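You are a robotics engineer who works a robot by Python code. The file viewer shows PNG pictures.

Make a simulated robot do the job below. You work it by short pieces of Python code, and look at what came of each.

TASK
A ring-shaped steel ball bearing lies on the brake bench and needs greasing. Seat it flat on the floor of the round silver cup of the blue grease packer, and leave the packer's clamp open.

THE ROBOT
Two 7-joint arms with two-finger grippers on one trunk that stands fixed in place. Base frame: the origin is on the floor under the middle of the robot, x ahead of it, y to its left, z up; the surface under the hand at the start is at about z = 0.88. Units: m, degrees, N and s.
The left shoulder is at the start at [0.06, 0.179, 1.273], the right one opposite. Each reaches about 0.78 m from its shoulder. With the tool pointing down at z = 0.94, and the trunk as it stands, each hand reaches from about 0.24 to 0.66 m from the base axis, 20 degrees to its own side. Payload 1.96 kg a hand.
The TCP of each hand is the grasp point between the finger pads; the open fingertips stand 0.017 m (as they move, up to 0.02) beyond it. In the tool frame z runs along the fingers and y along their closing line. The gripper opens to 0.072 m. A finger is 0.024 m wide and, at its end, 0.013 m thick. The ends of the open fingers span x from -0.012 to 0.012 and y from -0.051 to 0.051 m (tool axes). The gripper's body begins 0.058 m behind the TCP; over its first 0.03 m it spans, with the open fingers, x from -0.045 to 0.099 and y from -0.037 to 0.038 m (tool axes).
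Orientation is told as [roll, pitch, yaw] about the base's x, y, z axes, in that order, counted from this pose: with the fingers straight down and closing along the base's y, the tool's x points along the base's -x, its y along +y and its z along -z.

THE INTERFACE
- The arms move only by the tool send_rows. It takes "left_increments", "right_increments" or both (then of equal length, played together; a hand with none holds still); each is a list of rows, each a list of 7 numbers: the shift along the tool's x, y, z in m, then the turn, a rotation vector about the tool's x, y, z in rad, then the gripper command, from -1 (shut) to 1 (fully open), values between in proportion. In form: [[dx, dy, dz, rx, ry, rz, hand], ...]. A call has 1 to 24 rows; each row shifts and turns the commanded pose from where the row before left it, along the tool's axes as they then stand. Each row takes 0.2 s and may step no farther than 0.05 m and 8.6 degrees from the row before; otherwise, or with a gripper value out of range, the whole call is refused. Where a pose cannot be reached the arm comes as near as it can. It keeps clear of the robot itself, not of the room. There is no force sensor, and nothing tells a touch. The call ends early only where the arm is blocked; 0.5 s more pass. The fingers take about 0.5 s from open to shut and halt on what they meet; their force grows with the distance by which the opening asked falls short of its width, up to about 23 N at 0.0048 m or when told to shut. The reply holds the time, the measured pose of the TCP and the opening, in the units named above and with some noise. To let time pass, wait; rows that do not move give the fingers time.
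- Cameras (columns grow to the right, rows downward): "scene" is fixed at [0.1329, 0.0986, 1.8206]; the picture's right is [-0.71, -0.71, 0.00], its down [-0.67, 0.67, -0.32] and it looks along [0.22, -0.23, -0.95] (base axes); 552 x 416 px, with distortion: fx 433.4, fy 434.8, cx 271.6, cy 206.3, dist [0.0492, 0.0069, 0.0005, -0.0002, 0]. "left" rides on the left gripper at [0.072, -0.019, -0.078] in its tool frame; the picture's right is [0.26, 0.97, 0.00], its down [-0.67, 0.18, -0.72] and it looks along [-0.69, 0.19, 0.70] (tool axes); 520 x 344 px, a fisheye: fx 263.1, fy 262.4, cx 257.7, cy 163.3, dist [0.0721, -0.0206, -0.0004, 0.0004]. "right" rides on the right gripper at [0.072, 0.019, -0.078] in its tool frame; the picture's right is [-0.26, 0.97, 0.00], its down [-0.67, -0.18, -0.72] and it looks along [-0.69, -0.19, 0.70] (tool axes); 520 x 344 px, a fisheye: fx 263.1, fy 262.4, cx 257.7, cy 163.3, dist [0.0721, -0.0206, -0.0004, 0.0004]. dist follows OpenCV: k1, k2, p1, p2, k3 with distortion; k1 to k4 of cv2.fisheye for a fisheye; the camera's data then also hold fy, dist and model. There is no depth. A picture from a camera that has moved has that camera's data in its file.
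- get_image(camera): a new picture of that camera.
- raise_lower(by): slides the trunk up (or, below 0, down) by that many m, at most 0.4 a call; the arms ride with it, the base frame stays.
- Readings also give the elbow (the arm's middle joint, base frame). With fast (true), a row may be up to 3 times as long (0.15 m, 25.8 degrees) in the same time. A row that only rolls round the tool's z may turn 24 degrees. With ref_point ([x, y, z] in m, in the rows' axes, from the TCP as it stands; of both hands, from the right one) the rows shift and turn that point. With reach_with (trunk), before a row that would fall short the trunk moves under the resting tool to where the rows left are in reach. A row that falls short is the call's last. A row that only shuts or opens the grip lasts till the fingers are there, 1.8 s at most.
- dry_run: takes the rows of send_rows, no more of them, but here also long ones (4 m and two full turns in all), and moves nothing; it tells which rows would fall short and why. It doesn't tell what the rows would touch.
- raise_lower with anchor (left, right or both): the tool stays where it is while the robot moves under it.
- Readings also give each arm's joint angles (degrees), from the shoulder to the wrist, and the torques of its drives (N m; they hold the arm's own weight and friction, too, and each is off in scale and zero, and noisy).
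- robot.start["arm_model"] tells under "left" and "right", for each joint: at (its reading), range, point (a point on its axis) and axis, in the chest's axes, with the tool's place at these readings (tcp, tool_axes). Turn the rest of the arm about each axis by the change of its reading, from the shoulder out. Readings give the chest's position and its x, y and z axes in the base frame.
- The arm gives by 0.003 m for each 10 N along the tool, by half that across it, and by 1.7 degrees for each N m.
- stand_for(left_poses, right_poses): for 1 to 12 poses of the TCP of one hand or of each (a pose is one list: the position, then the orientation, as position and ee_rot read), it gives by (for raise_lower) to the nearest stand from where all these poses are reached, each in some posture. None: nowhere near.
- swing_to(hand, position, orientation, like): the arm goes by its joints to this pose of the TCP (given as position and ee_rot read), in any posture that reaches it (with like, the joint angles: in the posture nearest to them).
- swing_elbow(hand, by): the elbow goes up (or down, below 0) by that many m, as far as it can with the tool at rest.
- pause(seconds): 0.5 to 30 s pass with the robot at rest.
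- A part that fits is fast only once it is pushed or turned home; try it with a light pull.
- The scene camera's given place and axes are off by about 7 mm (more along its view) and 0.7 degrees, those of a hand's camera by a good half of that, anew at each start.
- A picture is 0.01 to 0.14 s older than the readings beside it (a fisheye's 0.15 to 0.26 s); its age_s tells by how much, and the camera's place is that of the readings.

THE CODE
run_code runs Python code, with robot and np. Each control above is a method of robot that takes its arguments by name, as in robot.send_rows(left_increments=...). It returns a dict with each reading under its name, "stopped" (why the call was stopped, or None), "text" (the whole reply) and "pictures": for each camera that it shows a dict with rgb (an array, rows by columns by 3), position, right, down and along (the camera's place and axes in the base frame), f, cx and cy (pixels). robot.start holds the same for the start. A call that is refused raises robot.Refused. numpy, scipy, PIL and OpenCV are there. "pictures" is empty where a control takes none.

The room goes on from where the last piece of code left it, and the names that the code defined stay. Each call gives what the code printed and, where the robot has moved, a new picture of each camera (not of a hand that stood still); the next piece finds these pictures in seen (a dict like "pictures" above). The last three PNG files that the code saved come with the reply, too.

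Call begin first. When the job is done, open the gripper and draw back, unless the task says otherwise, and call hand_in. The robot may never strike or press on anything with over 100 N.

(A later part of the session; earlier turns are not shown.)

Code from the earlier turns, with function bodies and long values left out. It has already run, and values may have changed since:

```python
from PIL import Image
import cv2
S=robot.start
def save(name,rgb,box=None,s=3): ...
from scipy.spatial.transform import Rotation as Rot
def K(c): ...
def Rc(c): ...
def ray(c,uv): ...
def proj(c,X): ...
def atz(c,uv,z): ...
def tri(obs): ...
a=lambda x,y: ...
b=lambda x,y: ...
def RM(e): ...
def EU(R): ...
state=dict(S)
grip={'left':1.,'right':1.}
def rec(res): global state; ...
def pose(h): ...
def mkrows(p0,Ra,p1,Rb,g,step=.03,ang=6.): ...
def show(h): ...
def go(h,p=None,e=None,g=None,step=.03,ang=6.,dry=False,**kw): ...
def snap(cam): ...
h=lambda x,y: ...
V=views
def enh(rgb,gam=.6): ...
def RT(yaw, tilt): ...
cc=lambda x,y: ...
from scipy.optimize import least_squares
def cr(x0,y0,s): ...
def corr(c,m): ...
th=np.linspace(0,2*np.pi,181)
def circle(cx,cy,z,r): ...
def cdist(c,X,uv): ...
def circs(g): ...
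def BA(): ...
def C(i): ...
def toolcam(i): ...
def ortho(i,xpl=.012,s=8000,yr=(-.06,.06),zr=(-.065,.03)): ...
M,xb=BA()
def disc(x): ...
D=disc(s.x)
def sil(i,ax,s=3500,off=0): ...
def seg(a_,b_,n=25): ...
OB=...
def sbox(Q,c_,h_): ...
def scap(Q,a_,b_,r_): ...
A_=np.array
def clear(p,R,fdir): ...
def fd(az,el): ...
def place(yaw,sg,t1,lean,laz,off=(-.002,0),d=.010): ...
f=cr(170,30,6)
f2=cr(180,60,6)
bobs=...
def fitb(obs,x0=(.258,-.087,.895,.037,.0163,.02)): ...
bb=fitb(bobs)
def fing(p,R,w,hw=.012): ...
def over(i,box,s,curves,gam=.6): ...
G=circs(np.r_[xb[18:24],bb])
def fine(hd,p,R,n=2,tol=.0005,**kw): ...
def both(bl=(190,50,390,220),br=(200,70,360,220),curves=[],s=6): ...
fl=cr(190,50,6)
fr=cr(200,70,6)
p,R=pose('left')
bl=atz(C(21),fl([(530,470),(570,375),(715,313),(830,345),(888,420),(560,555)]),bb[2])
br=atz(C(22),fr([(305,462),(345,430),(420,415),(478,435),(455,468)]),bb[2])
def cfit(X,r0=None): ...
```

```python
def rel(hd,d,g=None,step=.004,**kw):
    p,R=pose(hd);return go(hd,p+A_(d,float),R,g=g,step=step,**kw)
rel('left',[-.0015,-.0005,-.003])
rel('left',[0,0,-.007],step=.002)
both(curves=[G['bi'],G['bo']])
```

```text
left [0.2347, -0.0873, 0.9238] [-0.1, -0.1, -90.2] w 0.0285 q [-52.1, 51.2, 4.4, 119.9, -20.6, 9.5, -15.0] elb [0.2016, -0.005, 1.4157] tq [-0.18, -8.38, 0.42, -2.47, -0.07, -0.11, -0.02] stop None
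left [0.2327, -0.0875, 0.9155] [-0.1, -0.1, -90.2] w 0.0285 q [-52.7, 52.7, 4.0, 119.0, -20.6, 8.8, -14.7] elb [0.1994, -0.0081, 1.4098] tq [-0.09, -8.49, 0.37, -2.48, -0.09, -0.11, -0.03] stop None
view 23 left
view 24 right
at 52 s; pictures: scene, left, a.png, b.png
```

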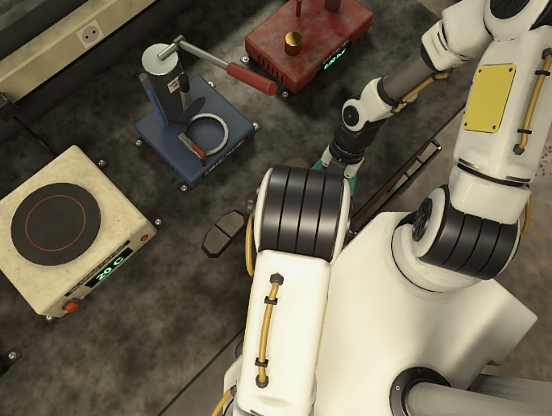

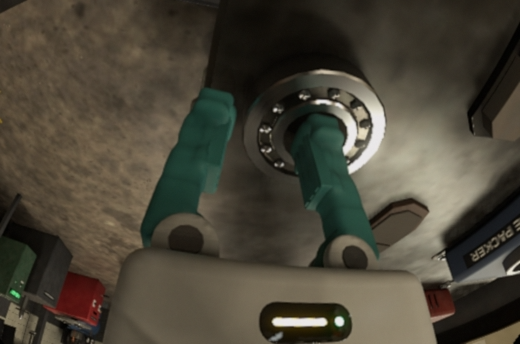

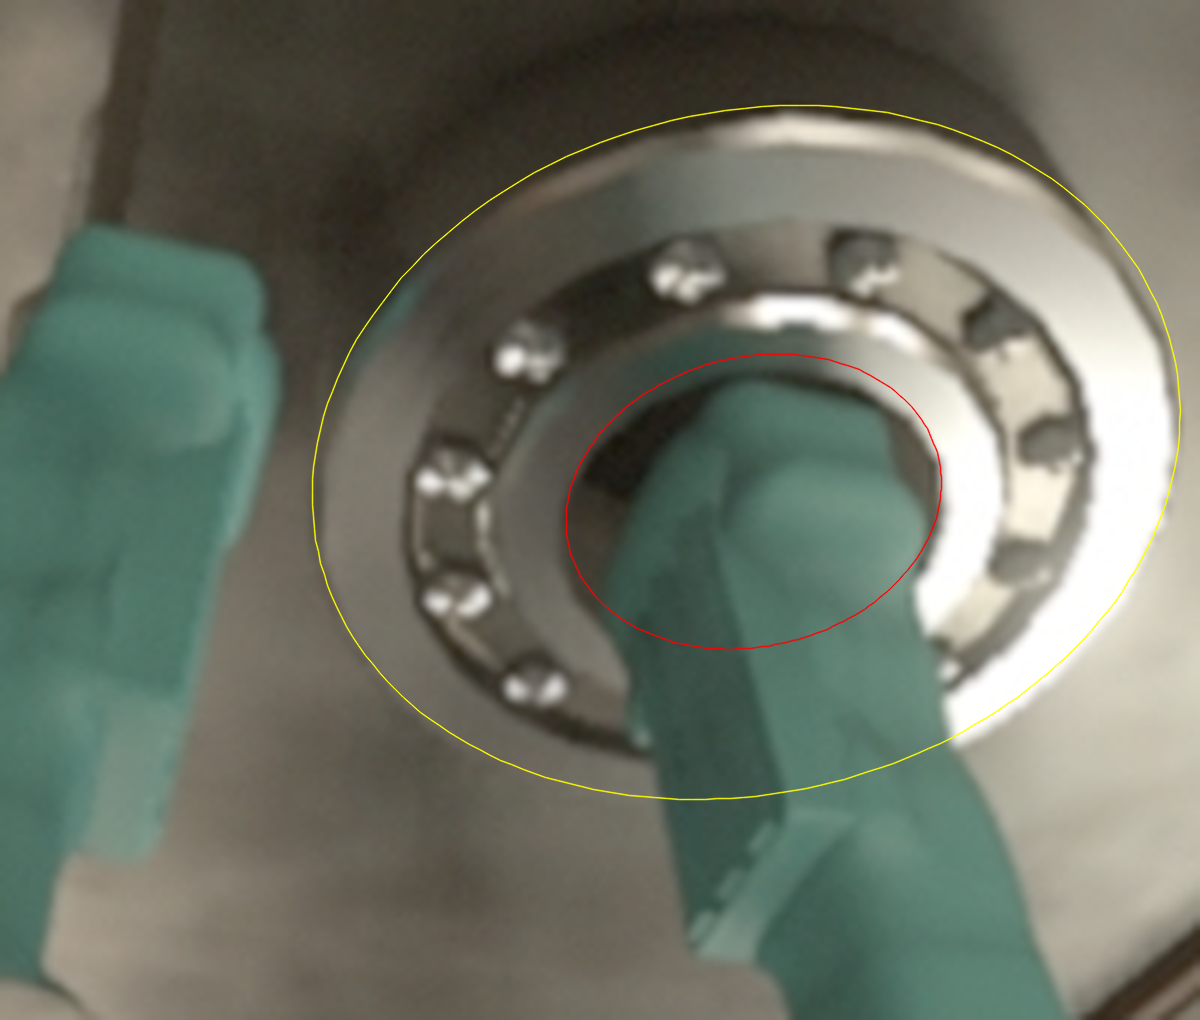

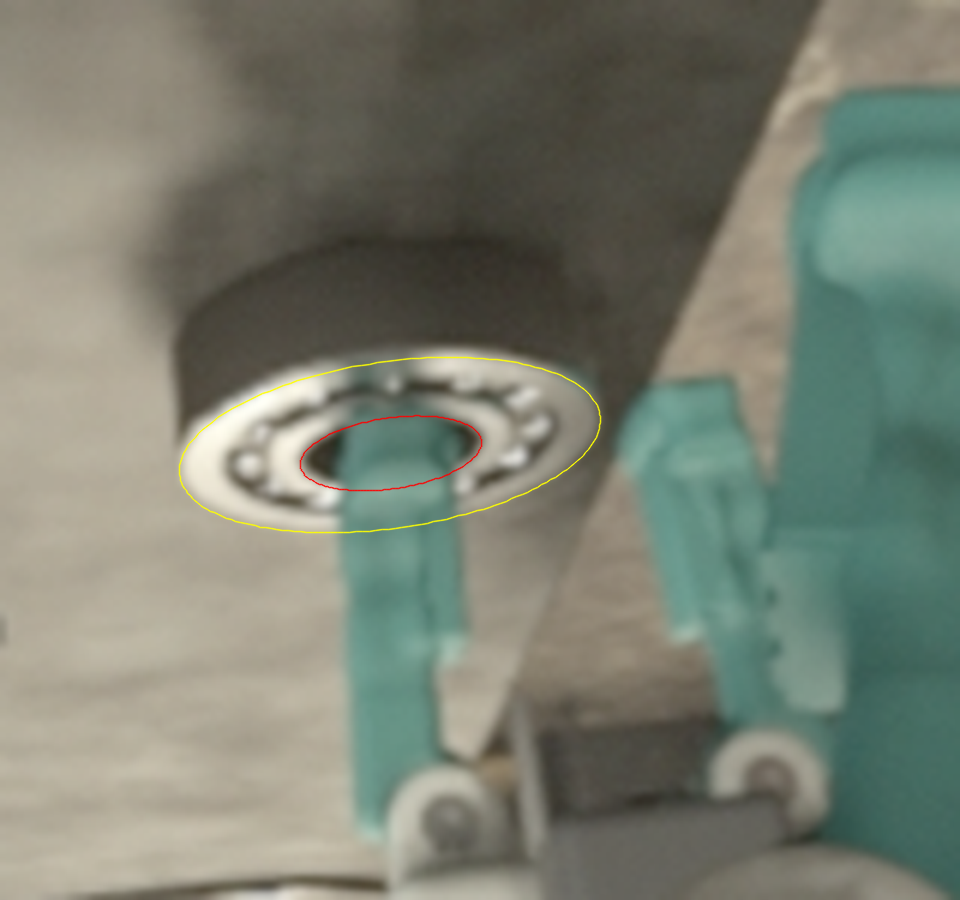

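```python
rel('left',[0,0,-.0065],step=.0015)
both(curves=[G['bi'],G['bo']])
```

```text
left [0.2323, -0.0869, 0.9097] [-0.1, 0.0, -90.2] w 0.0285 q [-53.0, 54.0, 3.7, 118.3, -20.6, 8.3, -14.6] elb [0.2027, -0.009, 1.4034] tq [-0.23, -8.56, 0.16, -2.27, -0.03, -0.12, -0.03] stop None
view 25 left
view 26 right
at 53 s; pictures: scene, left, a.png, b.png
```

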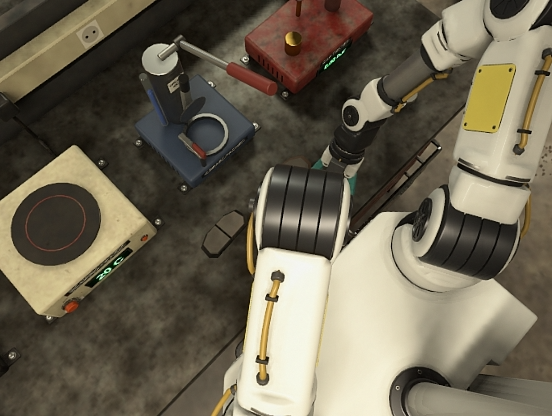

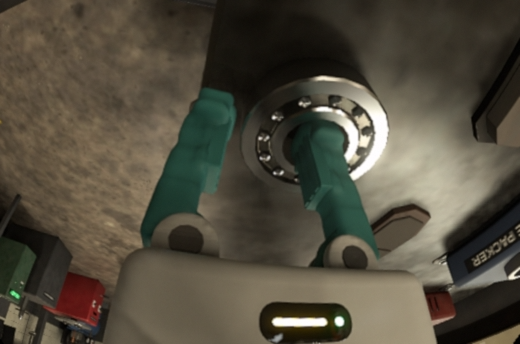

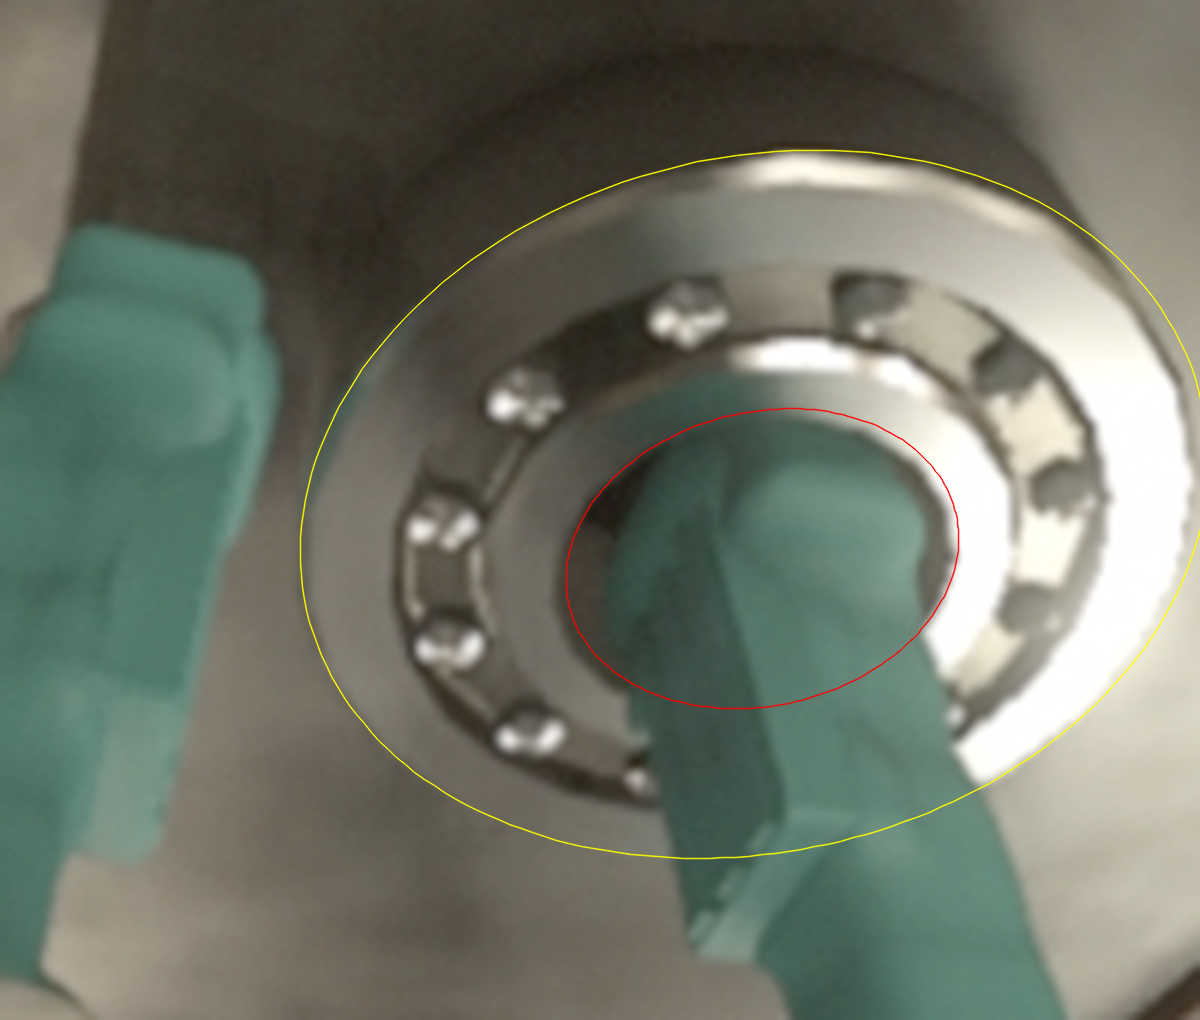

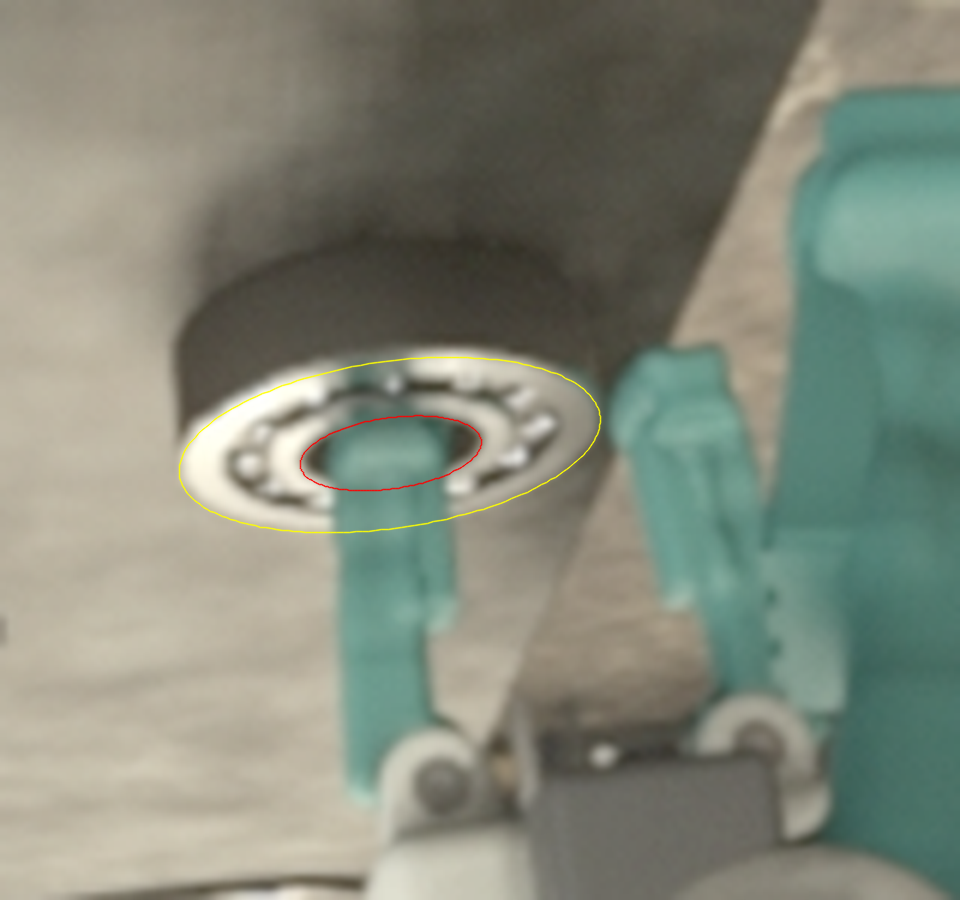

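```python
rec(robot.send_rows(left_increments=[[0,0,0,0,0,0,g] for g in(-.3,-.4,-.5,-.7,-1,-1,-1,-1)]));grip['left']=-1;show('left')
both(bl=(190,50,400,220),curves=[G['bi'],G['bo']])
```

```text
left [0.2319, -0.0864, 0.9096] [-0.3, 0.1, -90.1] w 0.0209 q [-52.8, 54.1, 3.9, 118.2, -20.6, 8.6, -14.7] elb [0.2027, -0.013, 1.401] tq [-0.05, -8.84, 0.2, -2.38, -0.06, -0.37, -0.02] stop None
view 27 left
view 28 right
at 56 s; pictures: scene, left, a.png, b.png
```

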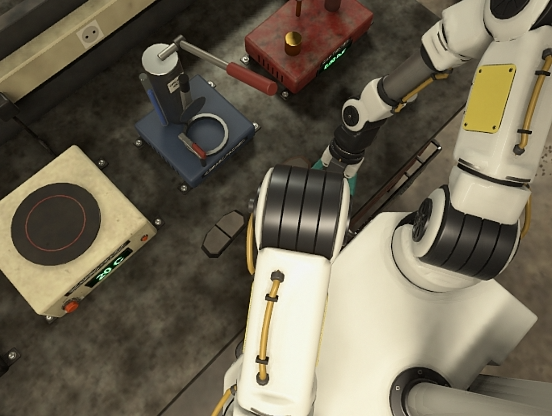

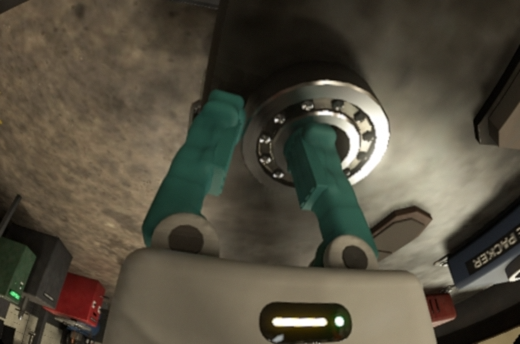

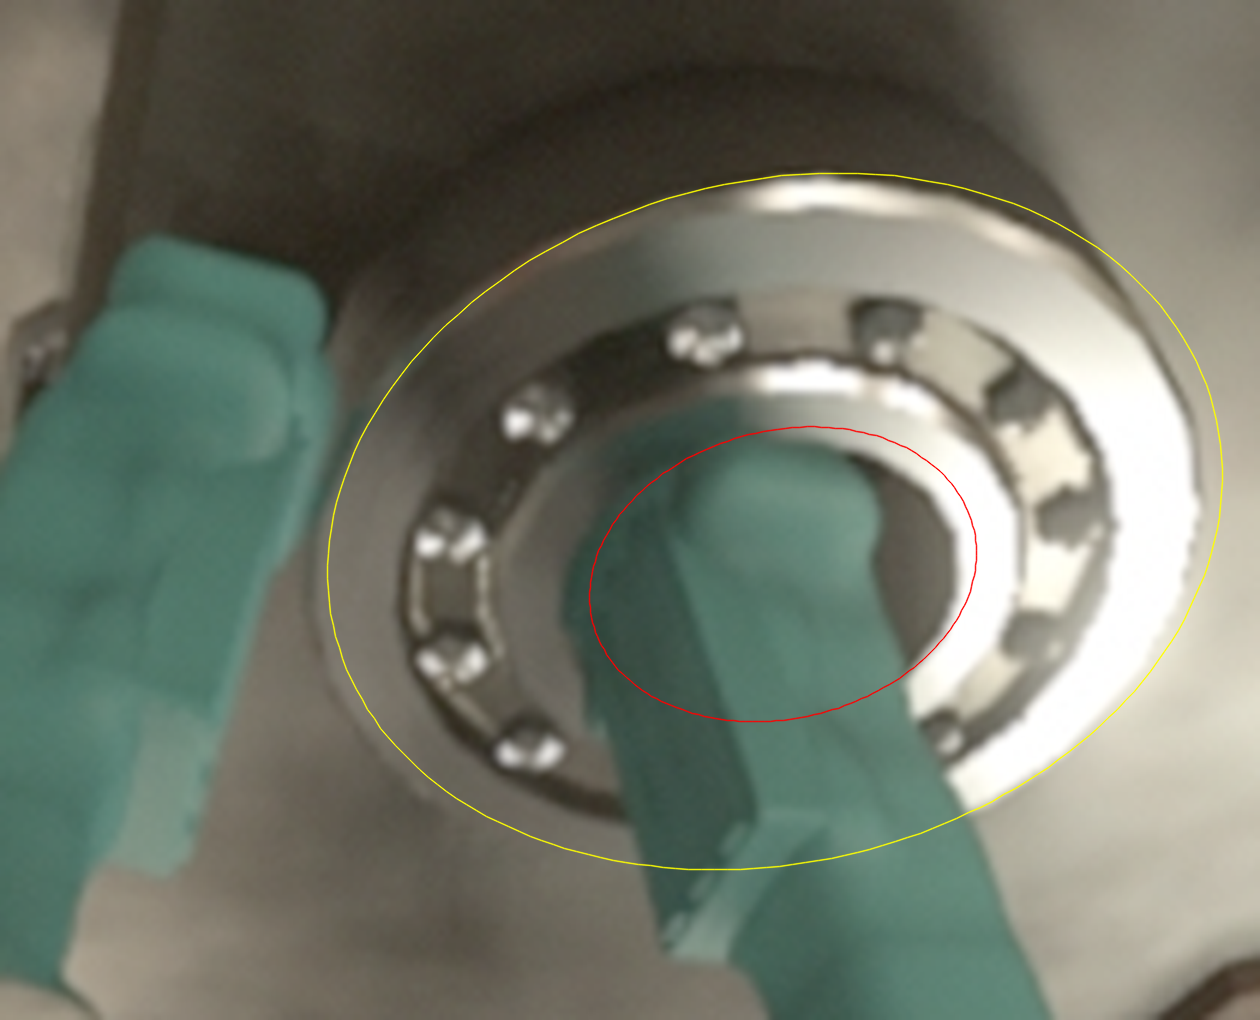

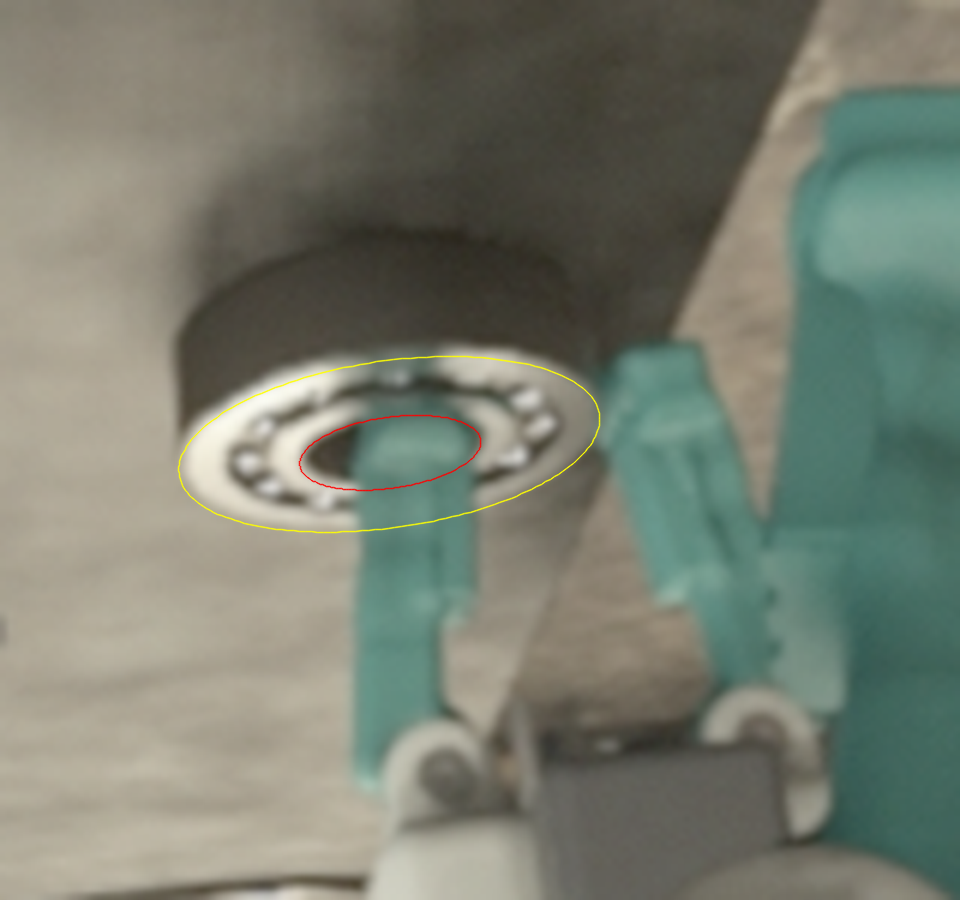

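```python
rel('left',[.004,0,.02],step=.003)
rec(robot.pause(seconds=1))
both(bl=(190,50,400,220),br=(180,70,360,240))
rec(robot.pause(seconds=3));snap('left');show('left')
save('c.png',over(len(V)-1,(190,50,400,220),6,[]),None,1)
```

```text
left [0.2377, -0.0865, 0.9289] [-0.3, 0.2, -90.2] w 0.0209 q [-50.5, 50.1, 5.4, 120.0, -20.7, 11.0, -15.8] elb [0.2008, -0.0002, 1.4219] tq [0.22, -9.71, 0.8, -2.4, -0.06, 0.01, -0.05] stop None
view 29 left
view 30 right
view 31 left
left [0.2377, -0.0866, 0.9293] [-0.3, 0.2, -90.2] w 0.0209 q [-50.5, 50.0, 5.4, 120.0, -20.7, 11.1, -15.8] elb [0.2008, -0.0002, 1.4219] tq [0.09, -9.35, 0.65, -2.66, -0.09, -0.07, -0.05] stop None
at 62 s; pictures: scene, left, a.png, b.png, c.png
```

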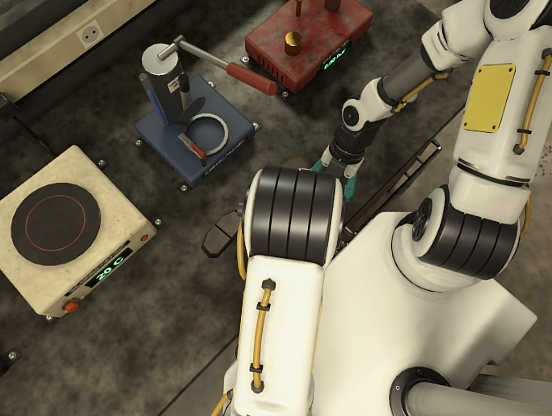

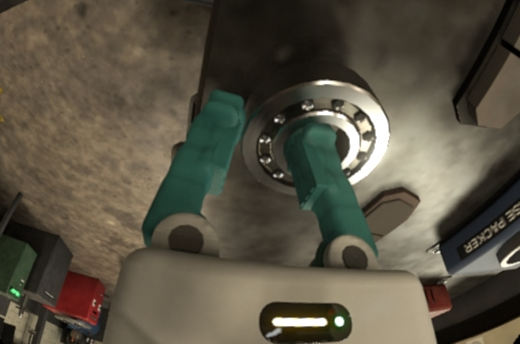

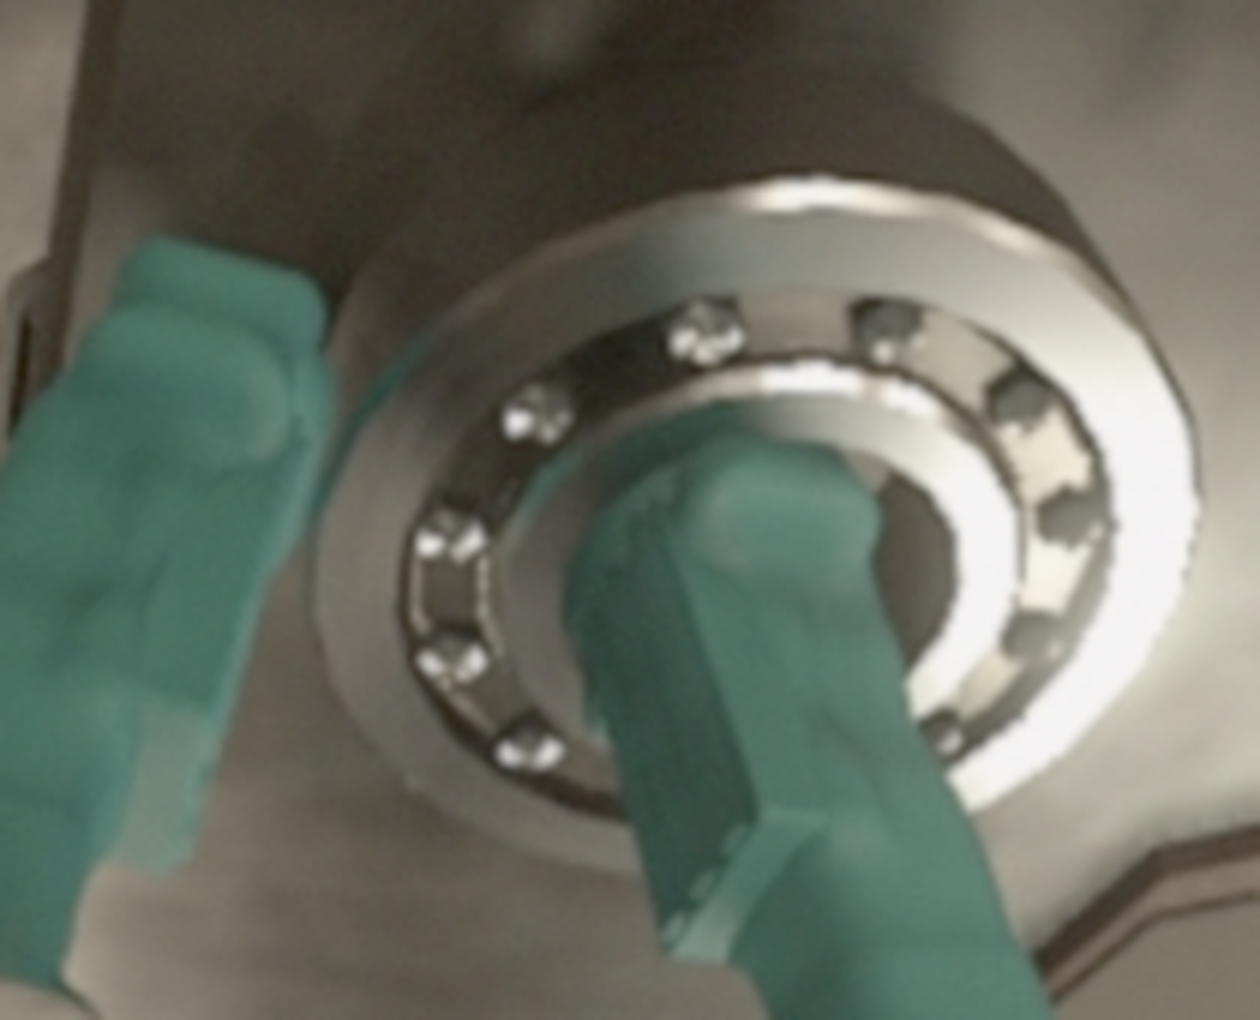

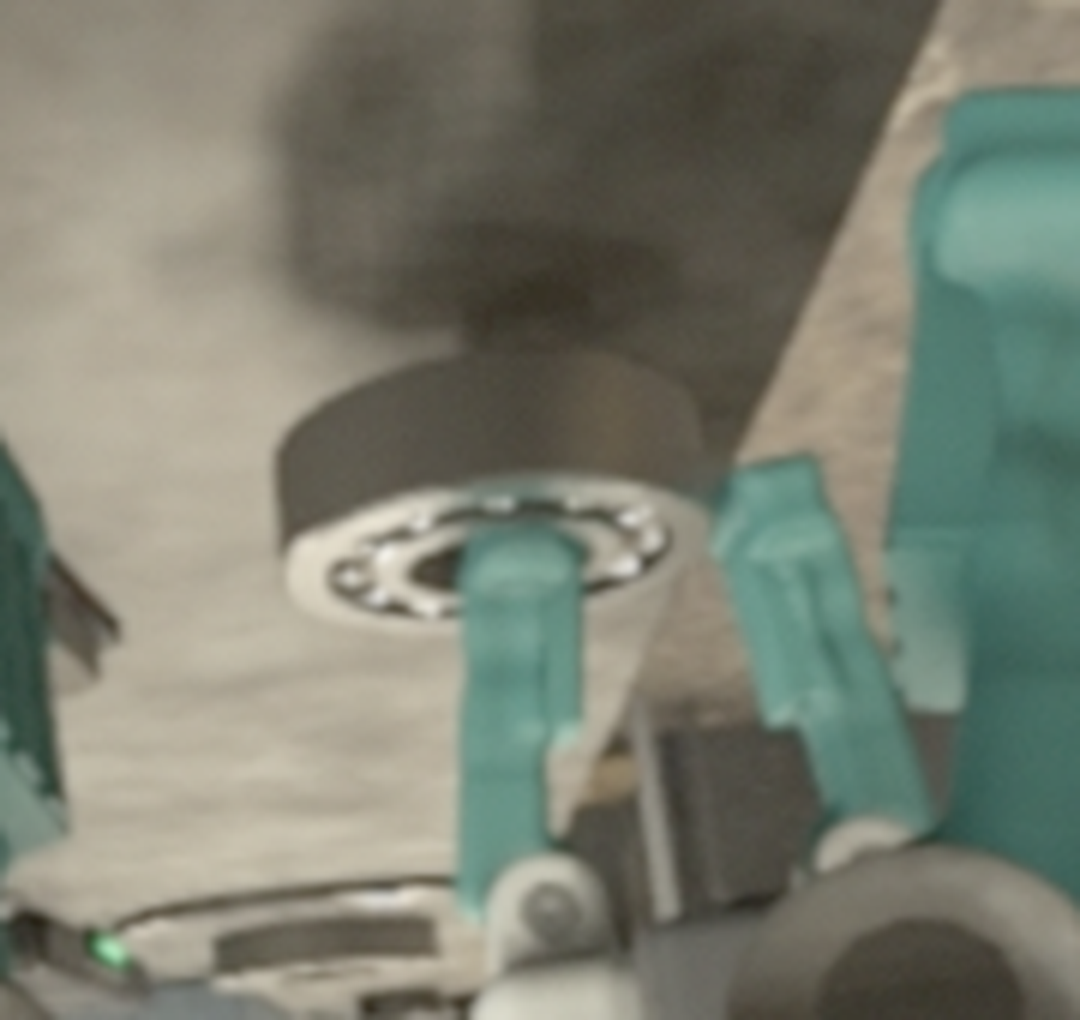

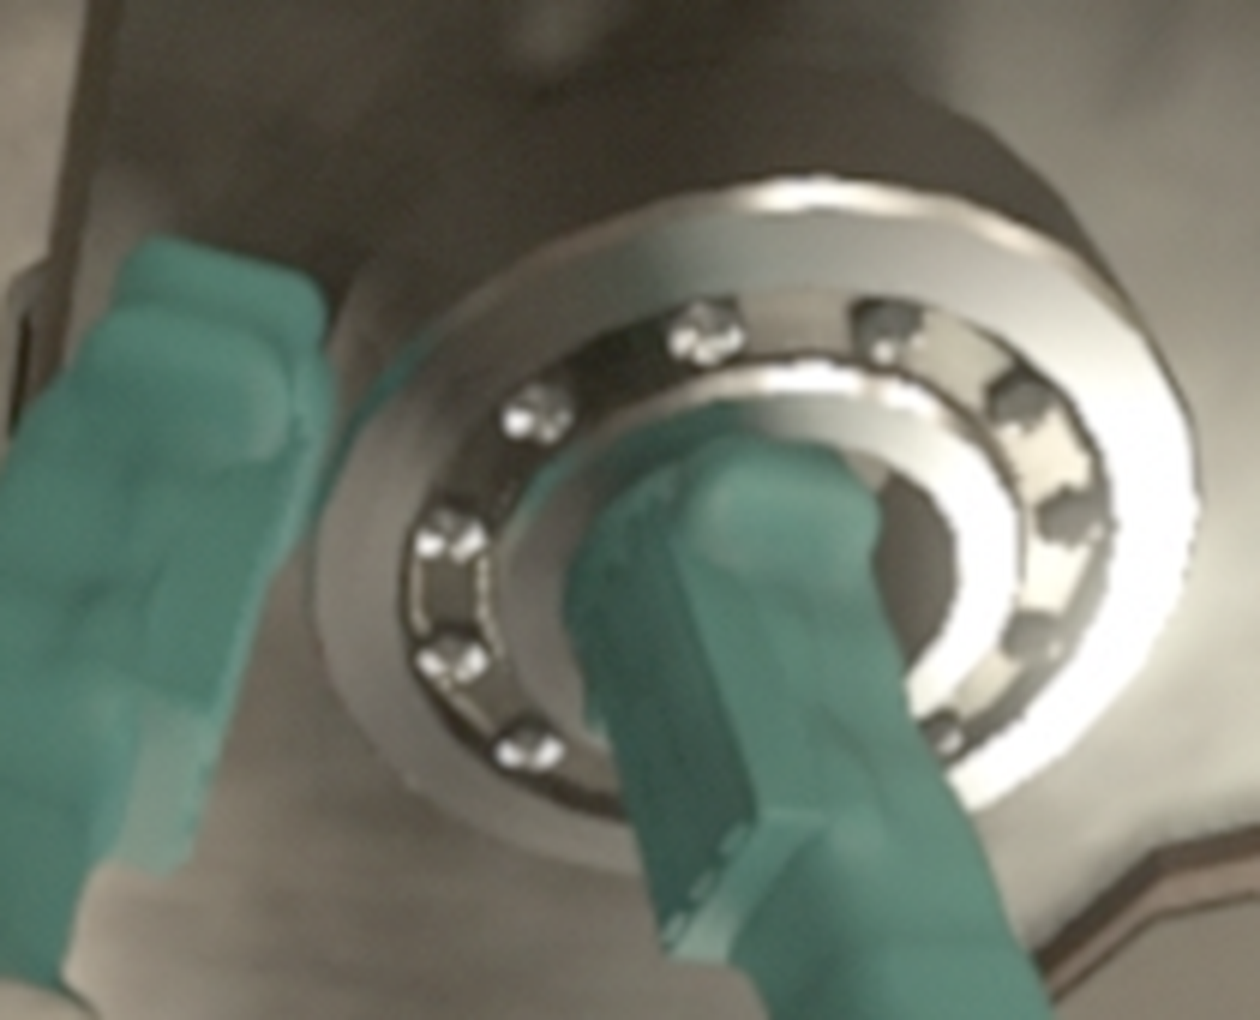

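```python
print('gauge',tri([(C(3),h(90,498)),(C(9),h(218,745)),(C(8),h(482,257))]))
print('brass',tri([(C(3),h(283,398)),(C(9),h(252,618)),(C(5),(586/2-.5,79/2-.5))]))
print('cyl base',tri([(C(3),h(62,275)),(C(9),h(190,620))]))
fl=cr(190,50,6)
tc=toolcam(31)
uv=fl([(315,580),(350,440),(480,295),(640,208),(820,173),(1000,210),(1130,320),(1200,490),(1170,620),(1050,760),(420,785),(560,855)])
def bt(x,r=.0358,dz=0):
    Rr=Rot.from_rotvec([x[3],x[4],0]).as_matrix();return x[:3]+np.c_[r*np.cos(th),r*np.sin(th),np.full_like(th,dz)]@Rr.T
s=least_squares(lambda x:cdist(tc,bt(x),uv),[0,.025,.0105,0,0]);print(s.x,np.degrees(s.x[3:]),s.fun.std())
bx=s.x
go('right',[0.33,-0.27,1.02],RT(95,25))
go('left',[0.30,-0.10,0.98],RT(-90,0),step=.012)
```

```text
gauge (array([ 0.6247, -0.5056,  1.0442]), [array([-0.1,  0.7]), array([-0.2,  0.3]), array([-0. , -0.6])])
brass (array([ 0.5824, -0.4238,  0.9706]), [array([-0.3,  1.2]), array([ 0.3, -0.7]), array([0.5, 0.1])])
cyl base (array([ 0.6009, -0.5914,  0.9325]), [array([-0.8,  1.8]), array([-0.3, -1.3])])
[-0.0009  0.0268  0.0123 -0.0143 -0.0332] [-0.8166 -1.9013] 0.6394938146118383
right [0.33, -0.2696, 1.0196] [0.0, -24.8, 94.7] w 0.072 q [69.6, 44.2, 40.2, 124.9, -13.6, 36.1, -117.1] elb [0.1519, -0.3662, 1.4466] tq [0.41, -9.03, 3.78, -2.04, 0.32, 0.23, -0.07] stop None
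left [0.2999, -0.1005, 0.9825] [-0.4, -0.1, -90.1] w 0.0209 q [-38.1, 44.2, 12.0, 113.4, -19.9, 24.3, -25.1] elb [0.2225, 0.0428, 1.4428] tq [-0.04, -10.0, 1.1, -4.77, -0.08, -0.06, -0.02] stop None
at 65 s; pictures: scene, right, left
```

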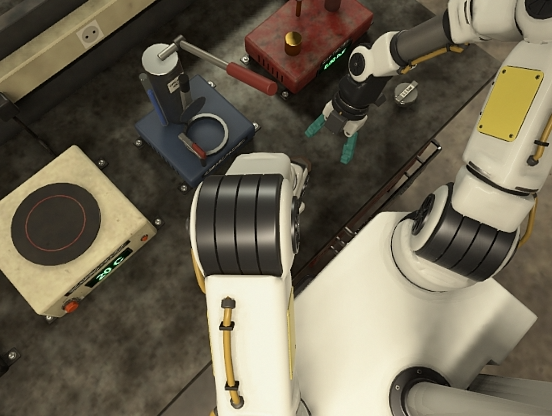

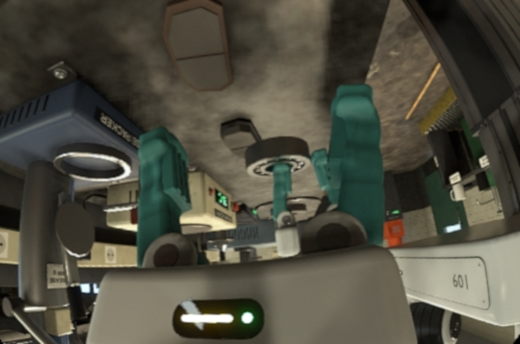

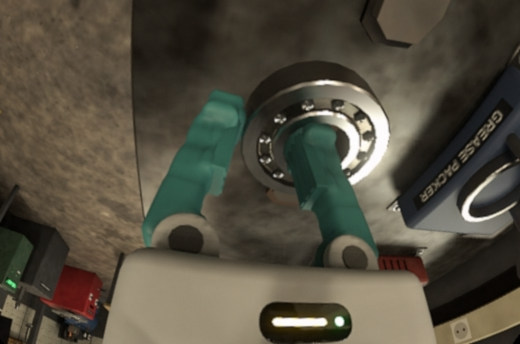

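```python
go('right',[0.52,-0.255,1.0],RT(90,33),dry=True)
go('right',[0.43,-0.27,1.01],RT(92,30))
go('right',[0.52,-0.255,1.0],RT(90,33),step=.02)
pP,RP=place(-90,-1,0,7,165)
go('left',[0.39,-0.115,0.985],RP,step=.012,ang=2)
snap('right');save('a.png',enh(V[-1]['rgb'],.7),None,2.5)
```

```text
every row is in reach
right [0.4308, -0.2702, 1.012] [-0.2, -30.2, 92.0] w 0.072 q [59.0, 58.1, 40.0, 100.7, -10.8, 46.6, -113.3] elb [0.2073, -0.3768, 1.3946] tq [0.34, -11.76, 4.88, -2.64, 0.41, 0.12, -0.05] stop None
right [0.5167, -0.2559, 0.9973] [-0.4, -32.8, 90.1] w 0.072 q [44.8, 69.1, 35.8, 76.7, -4.6, 54.2, -112.6] elb [0.258, -0.3504, 1.3432] tq [0.38, -13.46, 4.67, -3.69, 0.47, 0.19, -0.07] stop None
left [0.3901, -0.1148, 0.9837] [7.2, -2.0, -90.3] w 0.0209 q [-35.9, 49.9, 8.6, 99.8, -23.2, 25.6, -28.6] elb [0.2425, 0.041, 1.4249] tq [-0.27, -11.04, 0.73, -6.73, -0.3, -0.32, -0.01] stop None
view 32 right
at 71 s; pictures: scene, right, left, a.png
```

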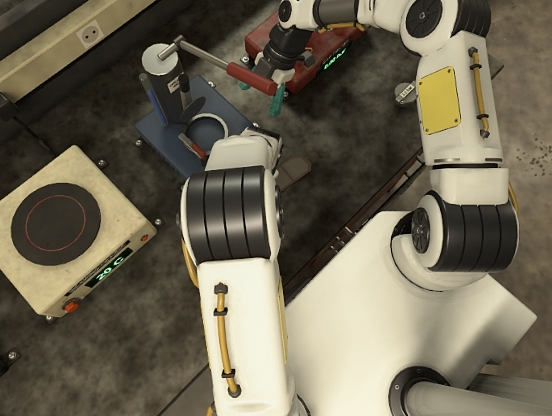

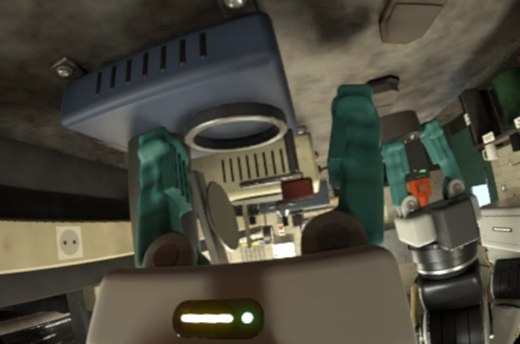

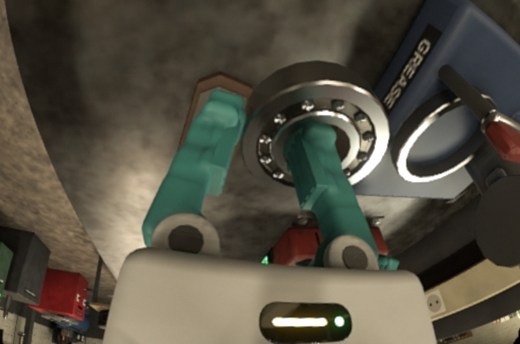

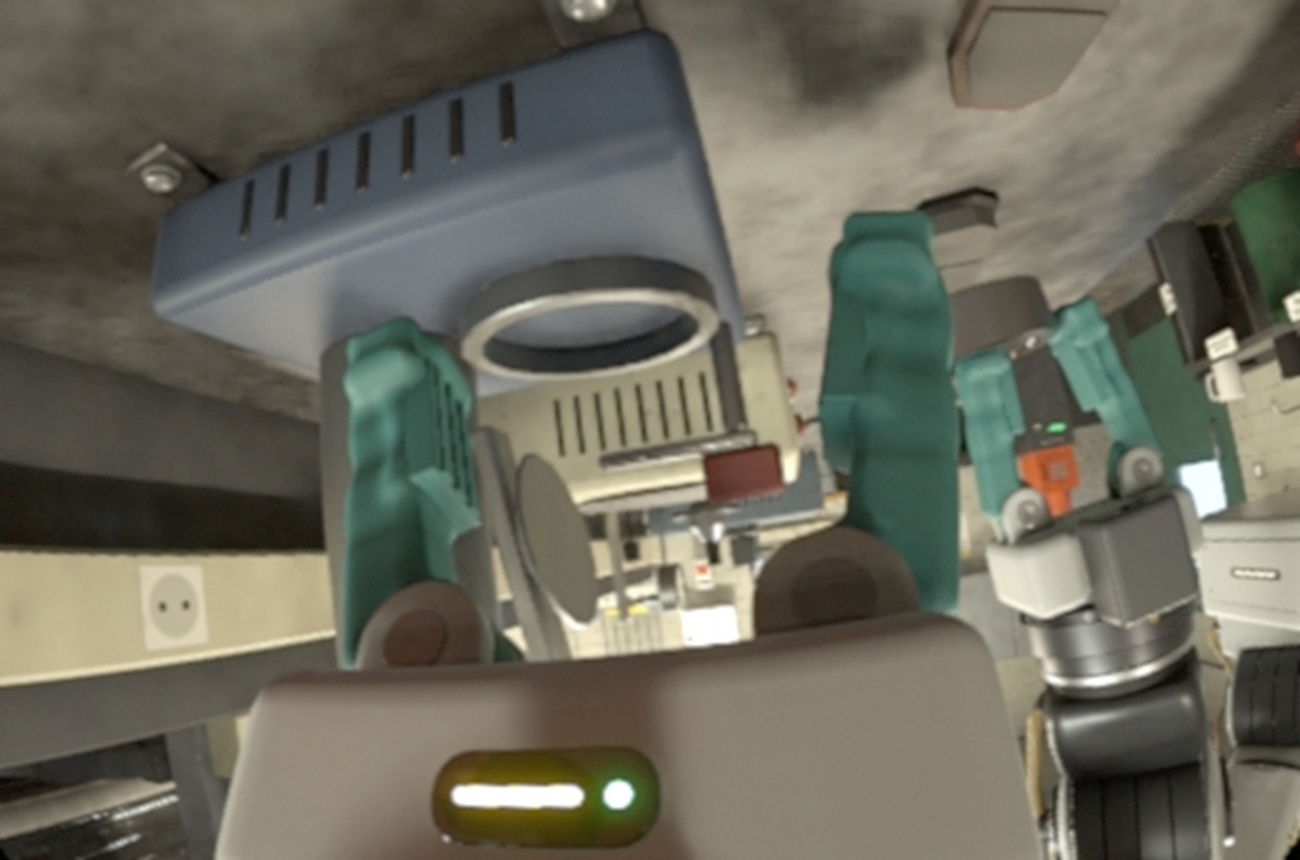

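```python
AM=S['arm_model']['left']
def fk(q):
    T=np.eye(4);P_=[];Ax=[]
    for i in range(7):
        pt=A_(AM['point'][i]);ax=A_(AM['axis'][i]);ax=ax/np.linalg.norm(ax)
        P_.append(T[:3,:3]@pt+T[:3,3]);Ax.append(T[:3,:3]@ax)
        Rr=Rot.from_rotvec(ax*np.radians(q[i]-AM['at'][i])).as_matrix();Ti=np.eye(4);Ti[:3,:3]=Rr;Ti[:3,3]=pt-Rr@pt;T=T@Ti
    ch=A_(state['chest position']);Ca=A_(state['chest axes']).T
    return ch+Ca@(T[:3,:3]@A_(AM['tcp'])+T[:3,3]),Ca@T[:3,:3]@A_(AM['tool_axes']).T,ch+A_(P_)@Ca.T,A_(Ax)@Ca.T
def ik(p,R,q0):
    def F(q):
        a_,b_,_,_=fk(q);return np.r_[(a_-p)*1000,Rot.from_matrix(b_@R.T).as_rotvec()*300,(q-q0)*.02]
    return least_squares(F,q0).x
q=A_(state['left_joint angles']);o=fk(q);print(o[0],EU(o[1]),o[2][3:],o[3][4:])
def bear_clear(p,R):
    out={}
    for k in('disc','post','bar','tab'):
        Q,rad=OB[k];L=(Q-p)@R-A_([bx[0],bx[1],bx[2]+.01]);dd=np.c_[np.hypot(L[:,0],L[:,1])-.036,np.abs(L[:,2])-.01]
        out[k]=round(float(np.linalg.norm(np.maximum(dd,0),axis=1).min())-rad,4)
    return out
for x,y,z in[(.39,-.115,.984),(.42,-.117,.98),(.45,-.119,.979),(.48,-.12,.979),(.51,-.12,.979),(.525,-.12,.978),(.532,-.12,.975),(.532,-.12,.962)]:
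    p=A_([x,y,z]);q=ik(p,RP,q);o=fk(q);print(p,o[3][4].round(2),clear(p,RP,o[3][4]),bear_clear(p,RP))
G=circs(xb[18:30])
save('a.png',over(32,(160,80,340,270),6,[G['co'],G['ci'],G['cob'],D]),None,1)
snap('left');save('b.png',over(len(V)-1,(340,40,520,280),5,[G['co'],G['ci'],G['cob'],D]),None,1)
```

```text
[ 0.3903 -0.1127  0.9849] [  7.1914  -1.9128 -90.3476] [[ 0.2443  0.0403  1.4218]
 [ 0.2996 -0.019   1.3535]
 [ 0.3667 -0.1063  1.1713]
 [ 0.3755 -0.1087  1.1019]] [[-0.3156  0.4101  0.8557]
 [ 0.874   0.4769  0.0938]
 [-0.125   0.0339  0.9916]]
[ 0.39  -0.115  0.984] [-0.32  0.42  0.85] {'disc': 0.155, 'handle': 0.1631, 'post': 0.0842, 'bar': 0.0815, 'tab': 0.0712, 'rod': 0.097, 'grip': 0.04} {'disc': 0.1324, 'post': 0.0619, 'bar': 0.0602, 'tab': 0.0512}
[ 0.42  -0.117  0.98 ] [-0.36  0.44  0.82] {'disc': 0.1253, 'handle': 0.134, 'post': 0.0578, 'bar': 0.0556, 'tab': 0.0464, 'rod': 0.0724, 'grip': 0.0312} {'disc': 0.1035, 'post': 0.0375, 'bar': 0.0366, 'tab': 0.0314}
[ 0.45  -0.119  0.979] [-0.42  0.47  0.78] {'disc': 0.0955, 'handle': 0.1046, 'post': 0.0366, 'bar': 0.0347, 'tab': 0.0292, 'rod': 0.0502, 'grip': 0.0249} {'disc': 0.0742, 'post': 0.0185, 'bar': 0.0193, 'tab': 0.021}
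[ 0.48  -0.12   0.979] [-0.48  0.49  0.72] {'disc': 0.0657, 'handle': 0.0749, 'post': 0.029, 'bar': 0.0279, 'tab': 0.0272, 'rod': 0.032, 'grip': 0.0154} {'disc': 0.0446, 'post': 0.0095, 'bar': 0.0137, 'tab': 0.0205}
[ 0.51  -0.12   0.979] [-0.55  0.51  0.66] {'disc': 0.0359, 'handle': 0.0453, 'post': 0.0289, 'bar': 0.0278, 'tab': 0.0271, 'rod': 0.0143, 'grip': 0.0061} {'disc': 0.0157, 'post': 0.0153, 'bar': 0.0141, 'tab': 0.0221}
[ 0.525 -0.12   0.978] [-0.59  0.52  0.62] {'disc': 0.0211, 'handle': 0.0306, 'post': 0.0289, 'bar': 0.0278, 'tab': 0.027, 'rod': 0.0096, 'grip': 0.0026} {'disc': 0.0072, 'post': 0.0233, 'bar': 0.0149, 'tab': 0.0267}
[ 0.532 -0.12   0.975] [-0.61  0.52  0.6 ] {'disc': 0.0145, 'handle': 0.0242, 'post': 0.0288, 'bar': 0.0277, 'tab': 0.0249, 'rod': 0.0093, 'grip': 0.0032} {'disc': 0.0109, 'post': 0.0278, 'bar': 0.0171, 'tab': 0.0316}
[ 0.532 -0.12   0.962] [-0.6   0.51  0.61] {'disc': 0.0161, 'handle': 0.0261, 'post': 0.0284, 'bar': 0.0273, 'tab': 0.0147, 'rod': 0.0161, 'grip': 0.0111} {'disc': 0.0238, 'post': 0.0279, 'bar': 0.0277, 'tab': 0.0421}
view 33 left
at 71 s; pictures: a.png, b.png
```

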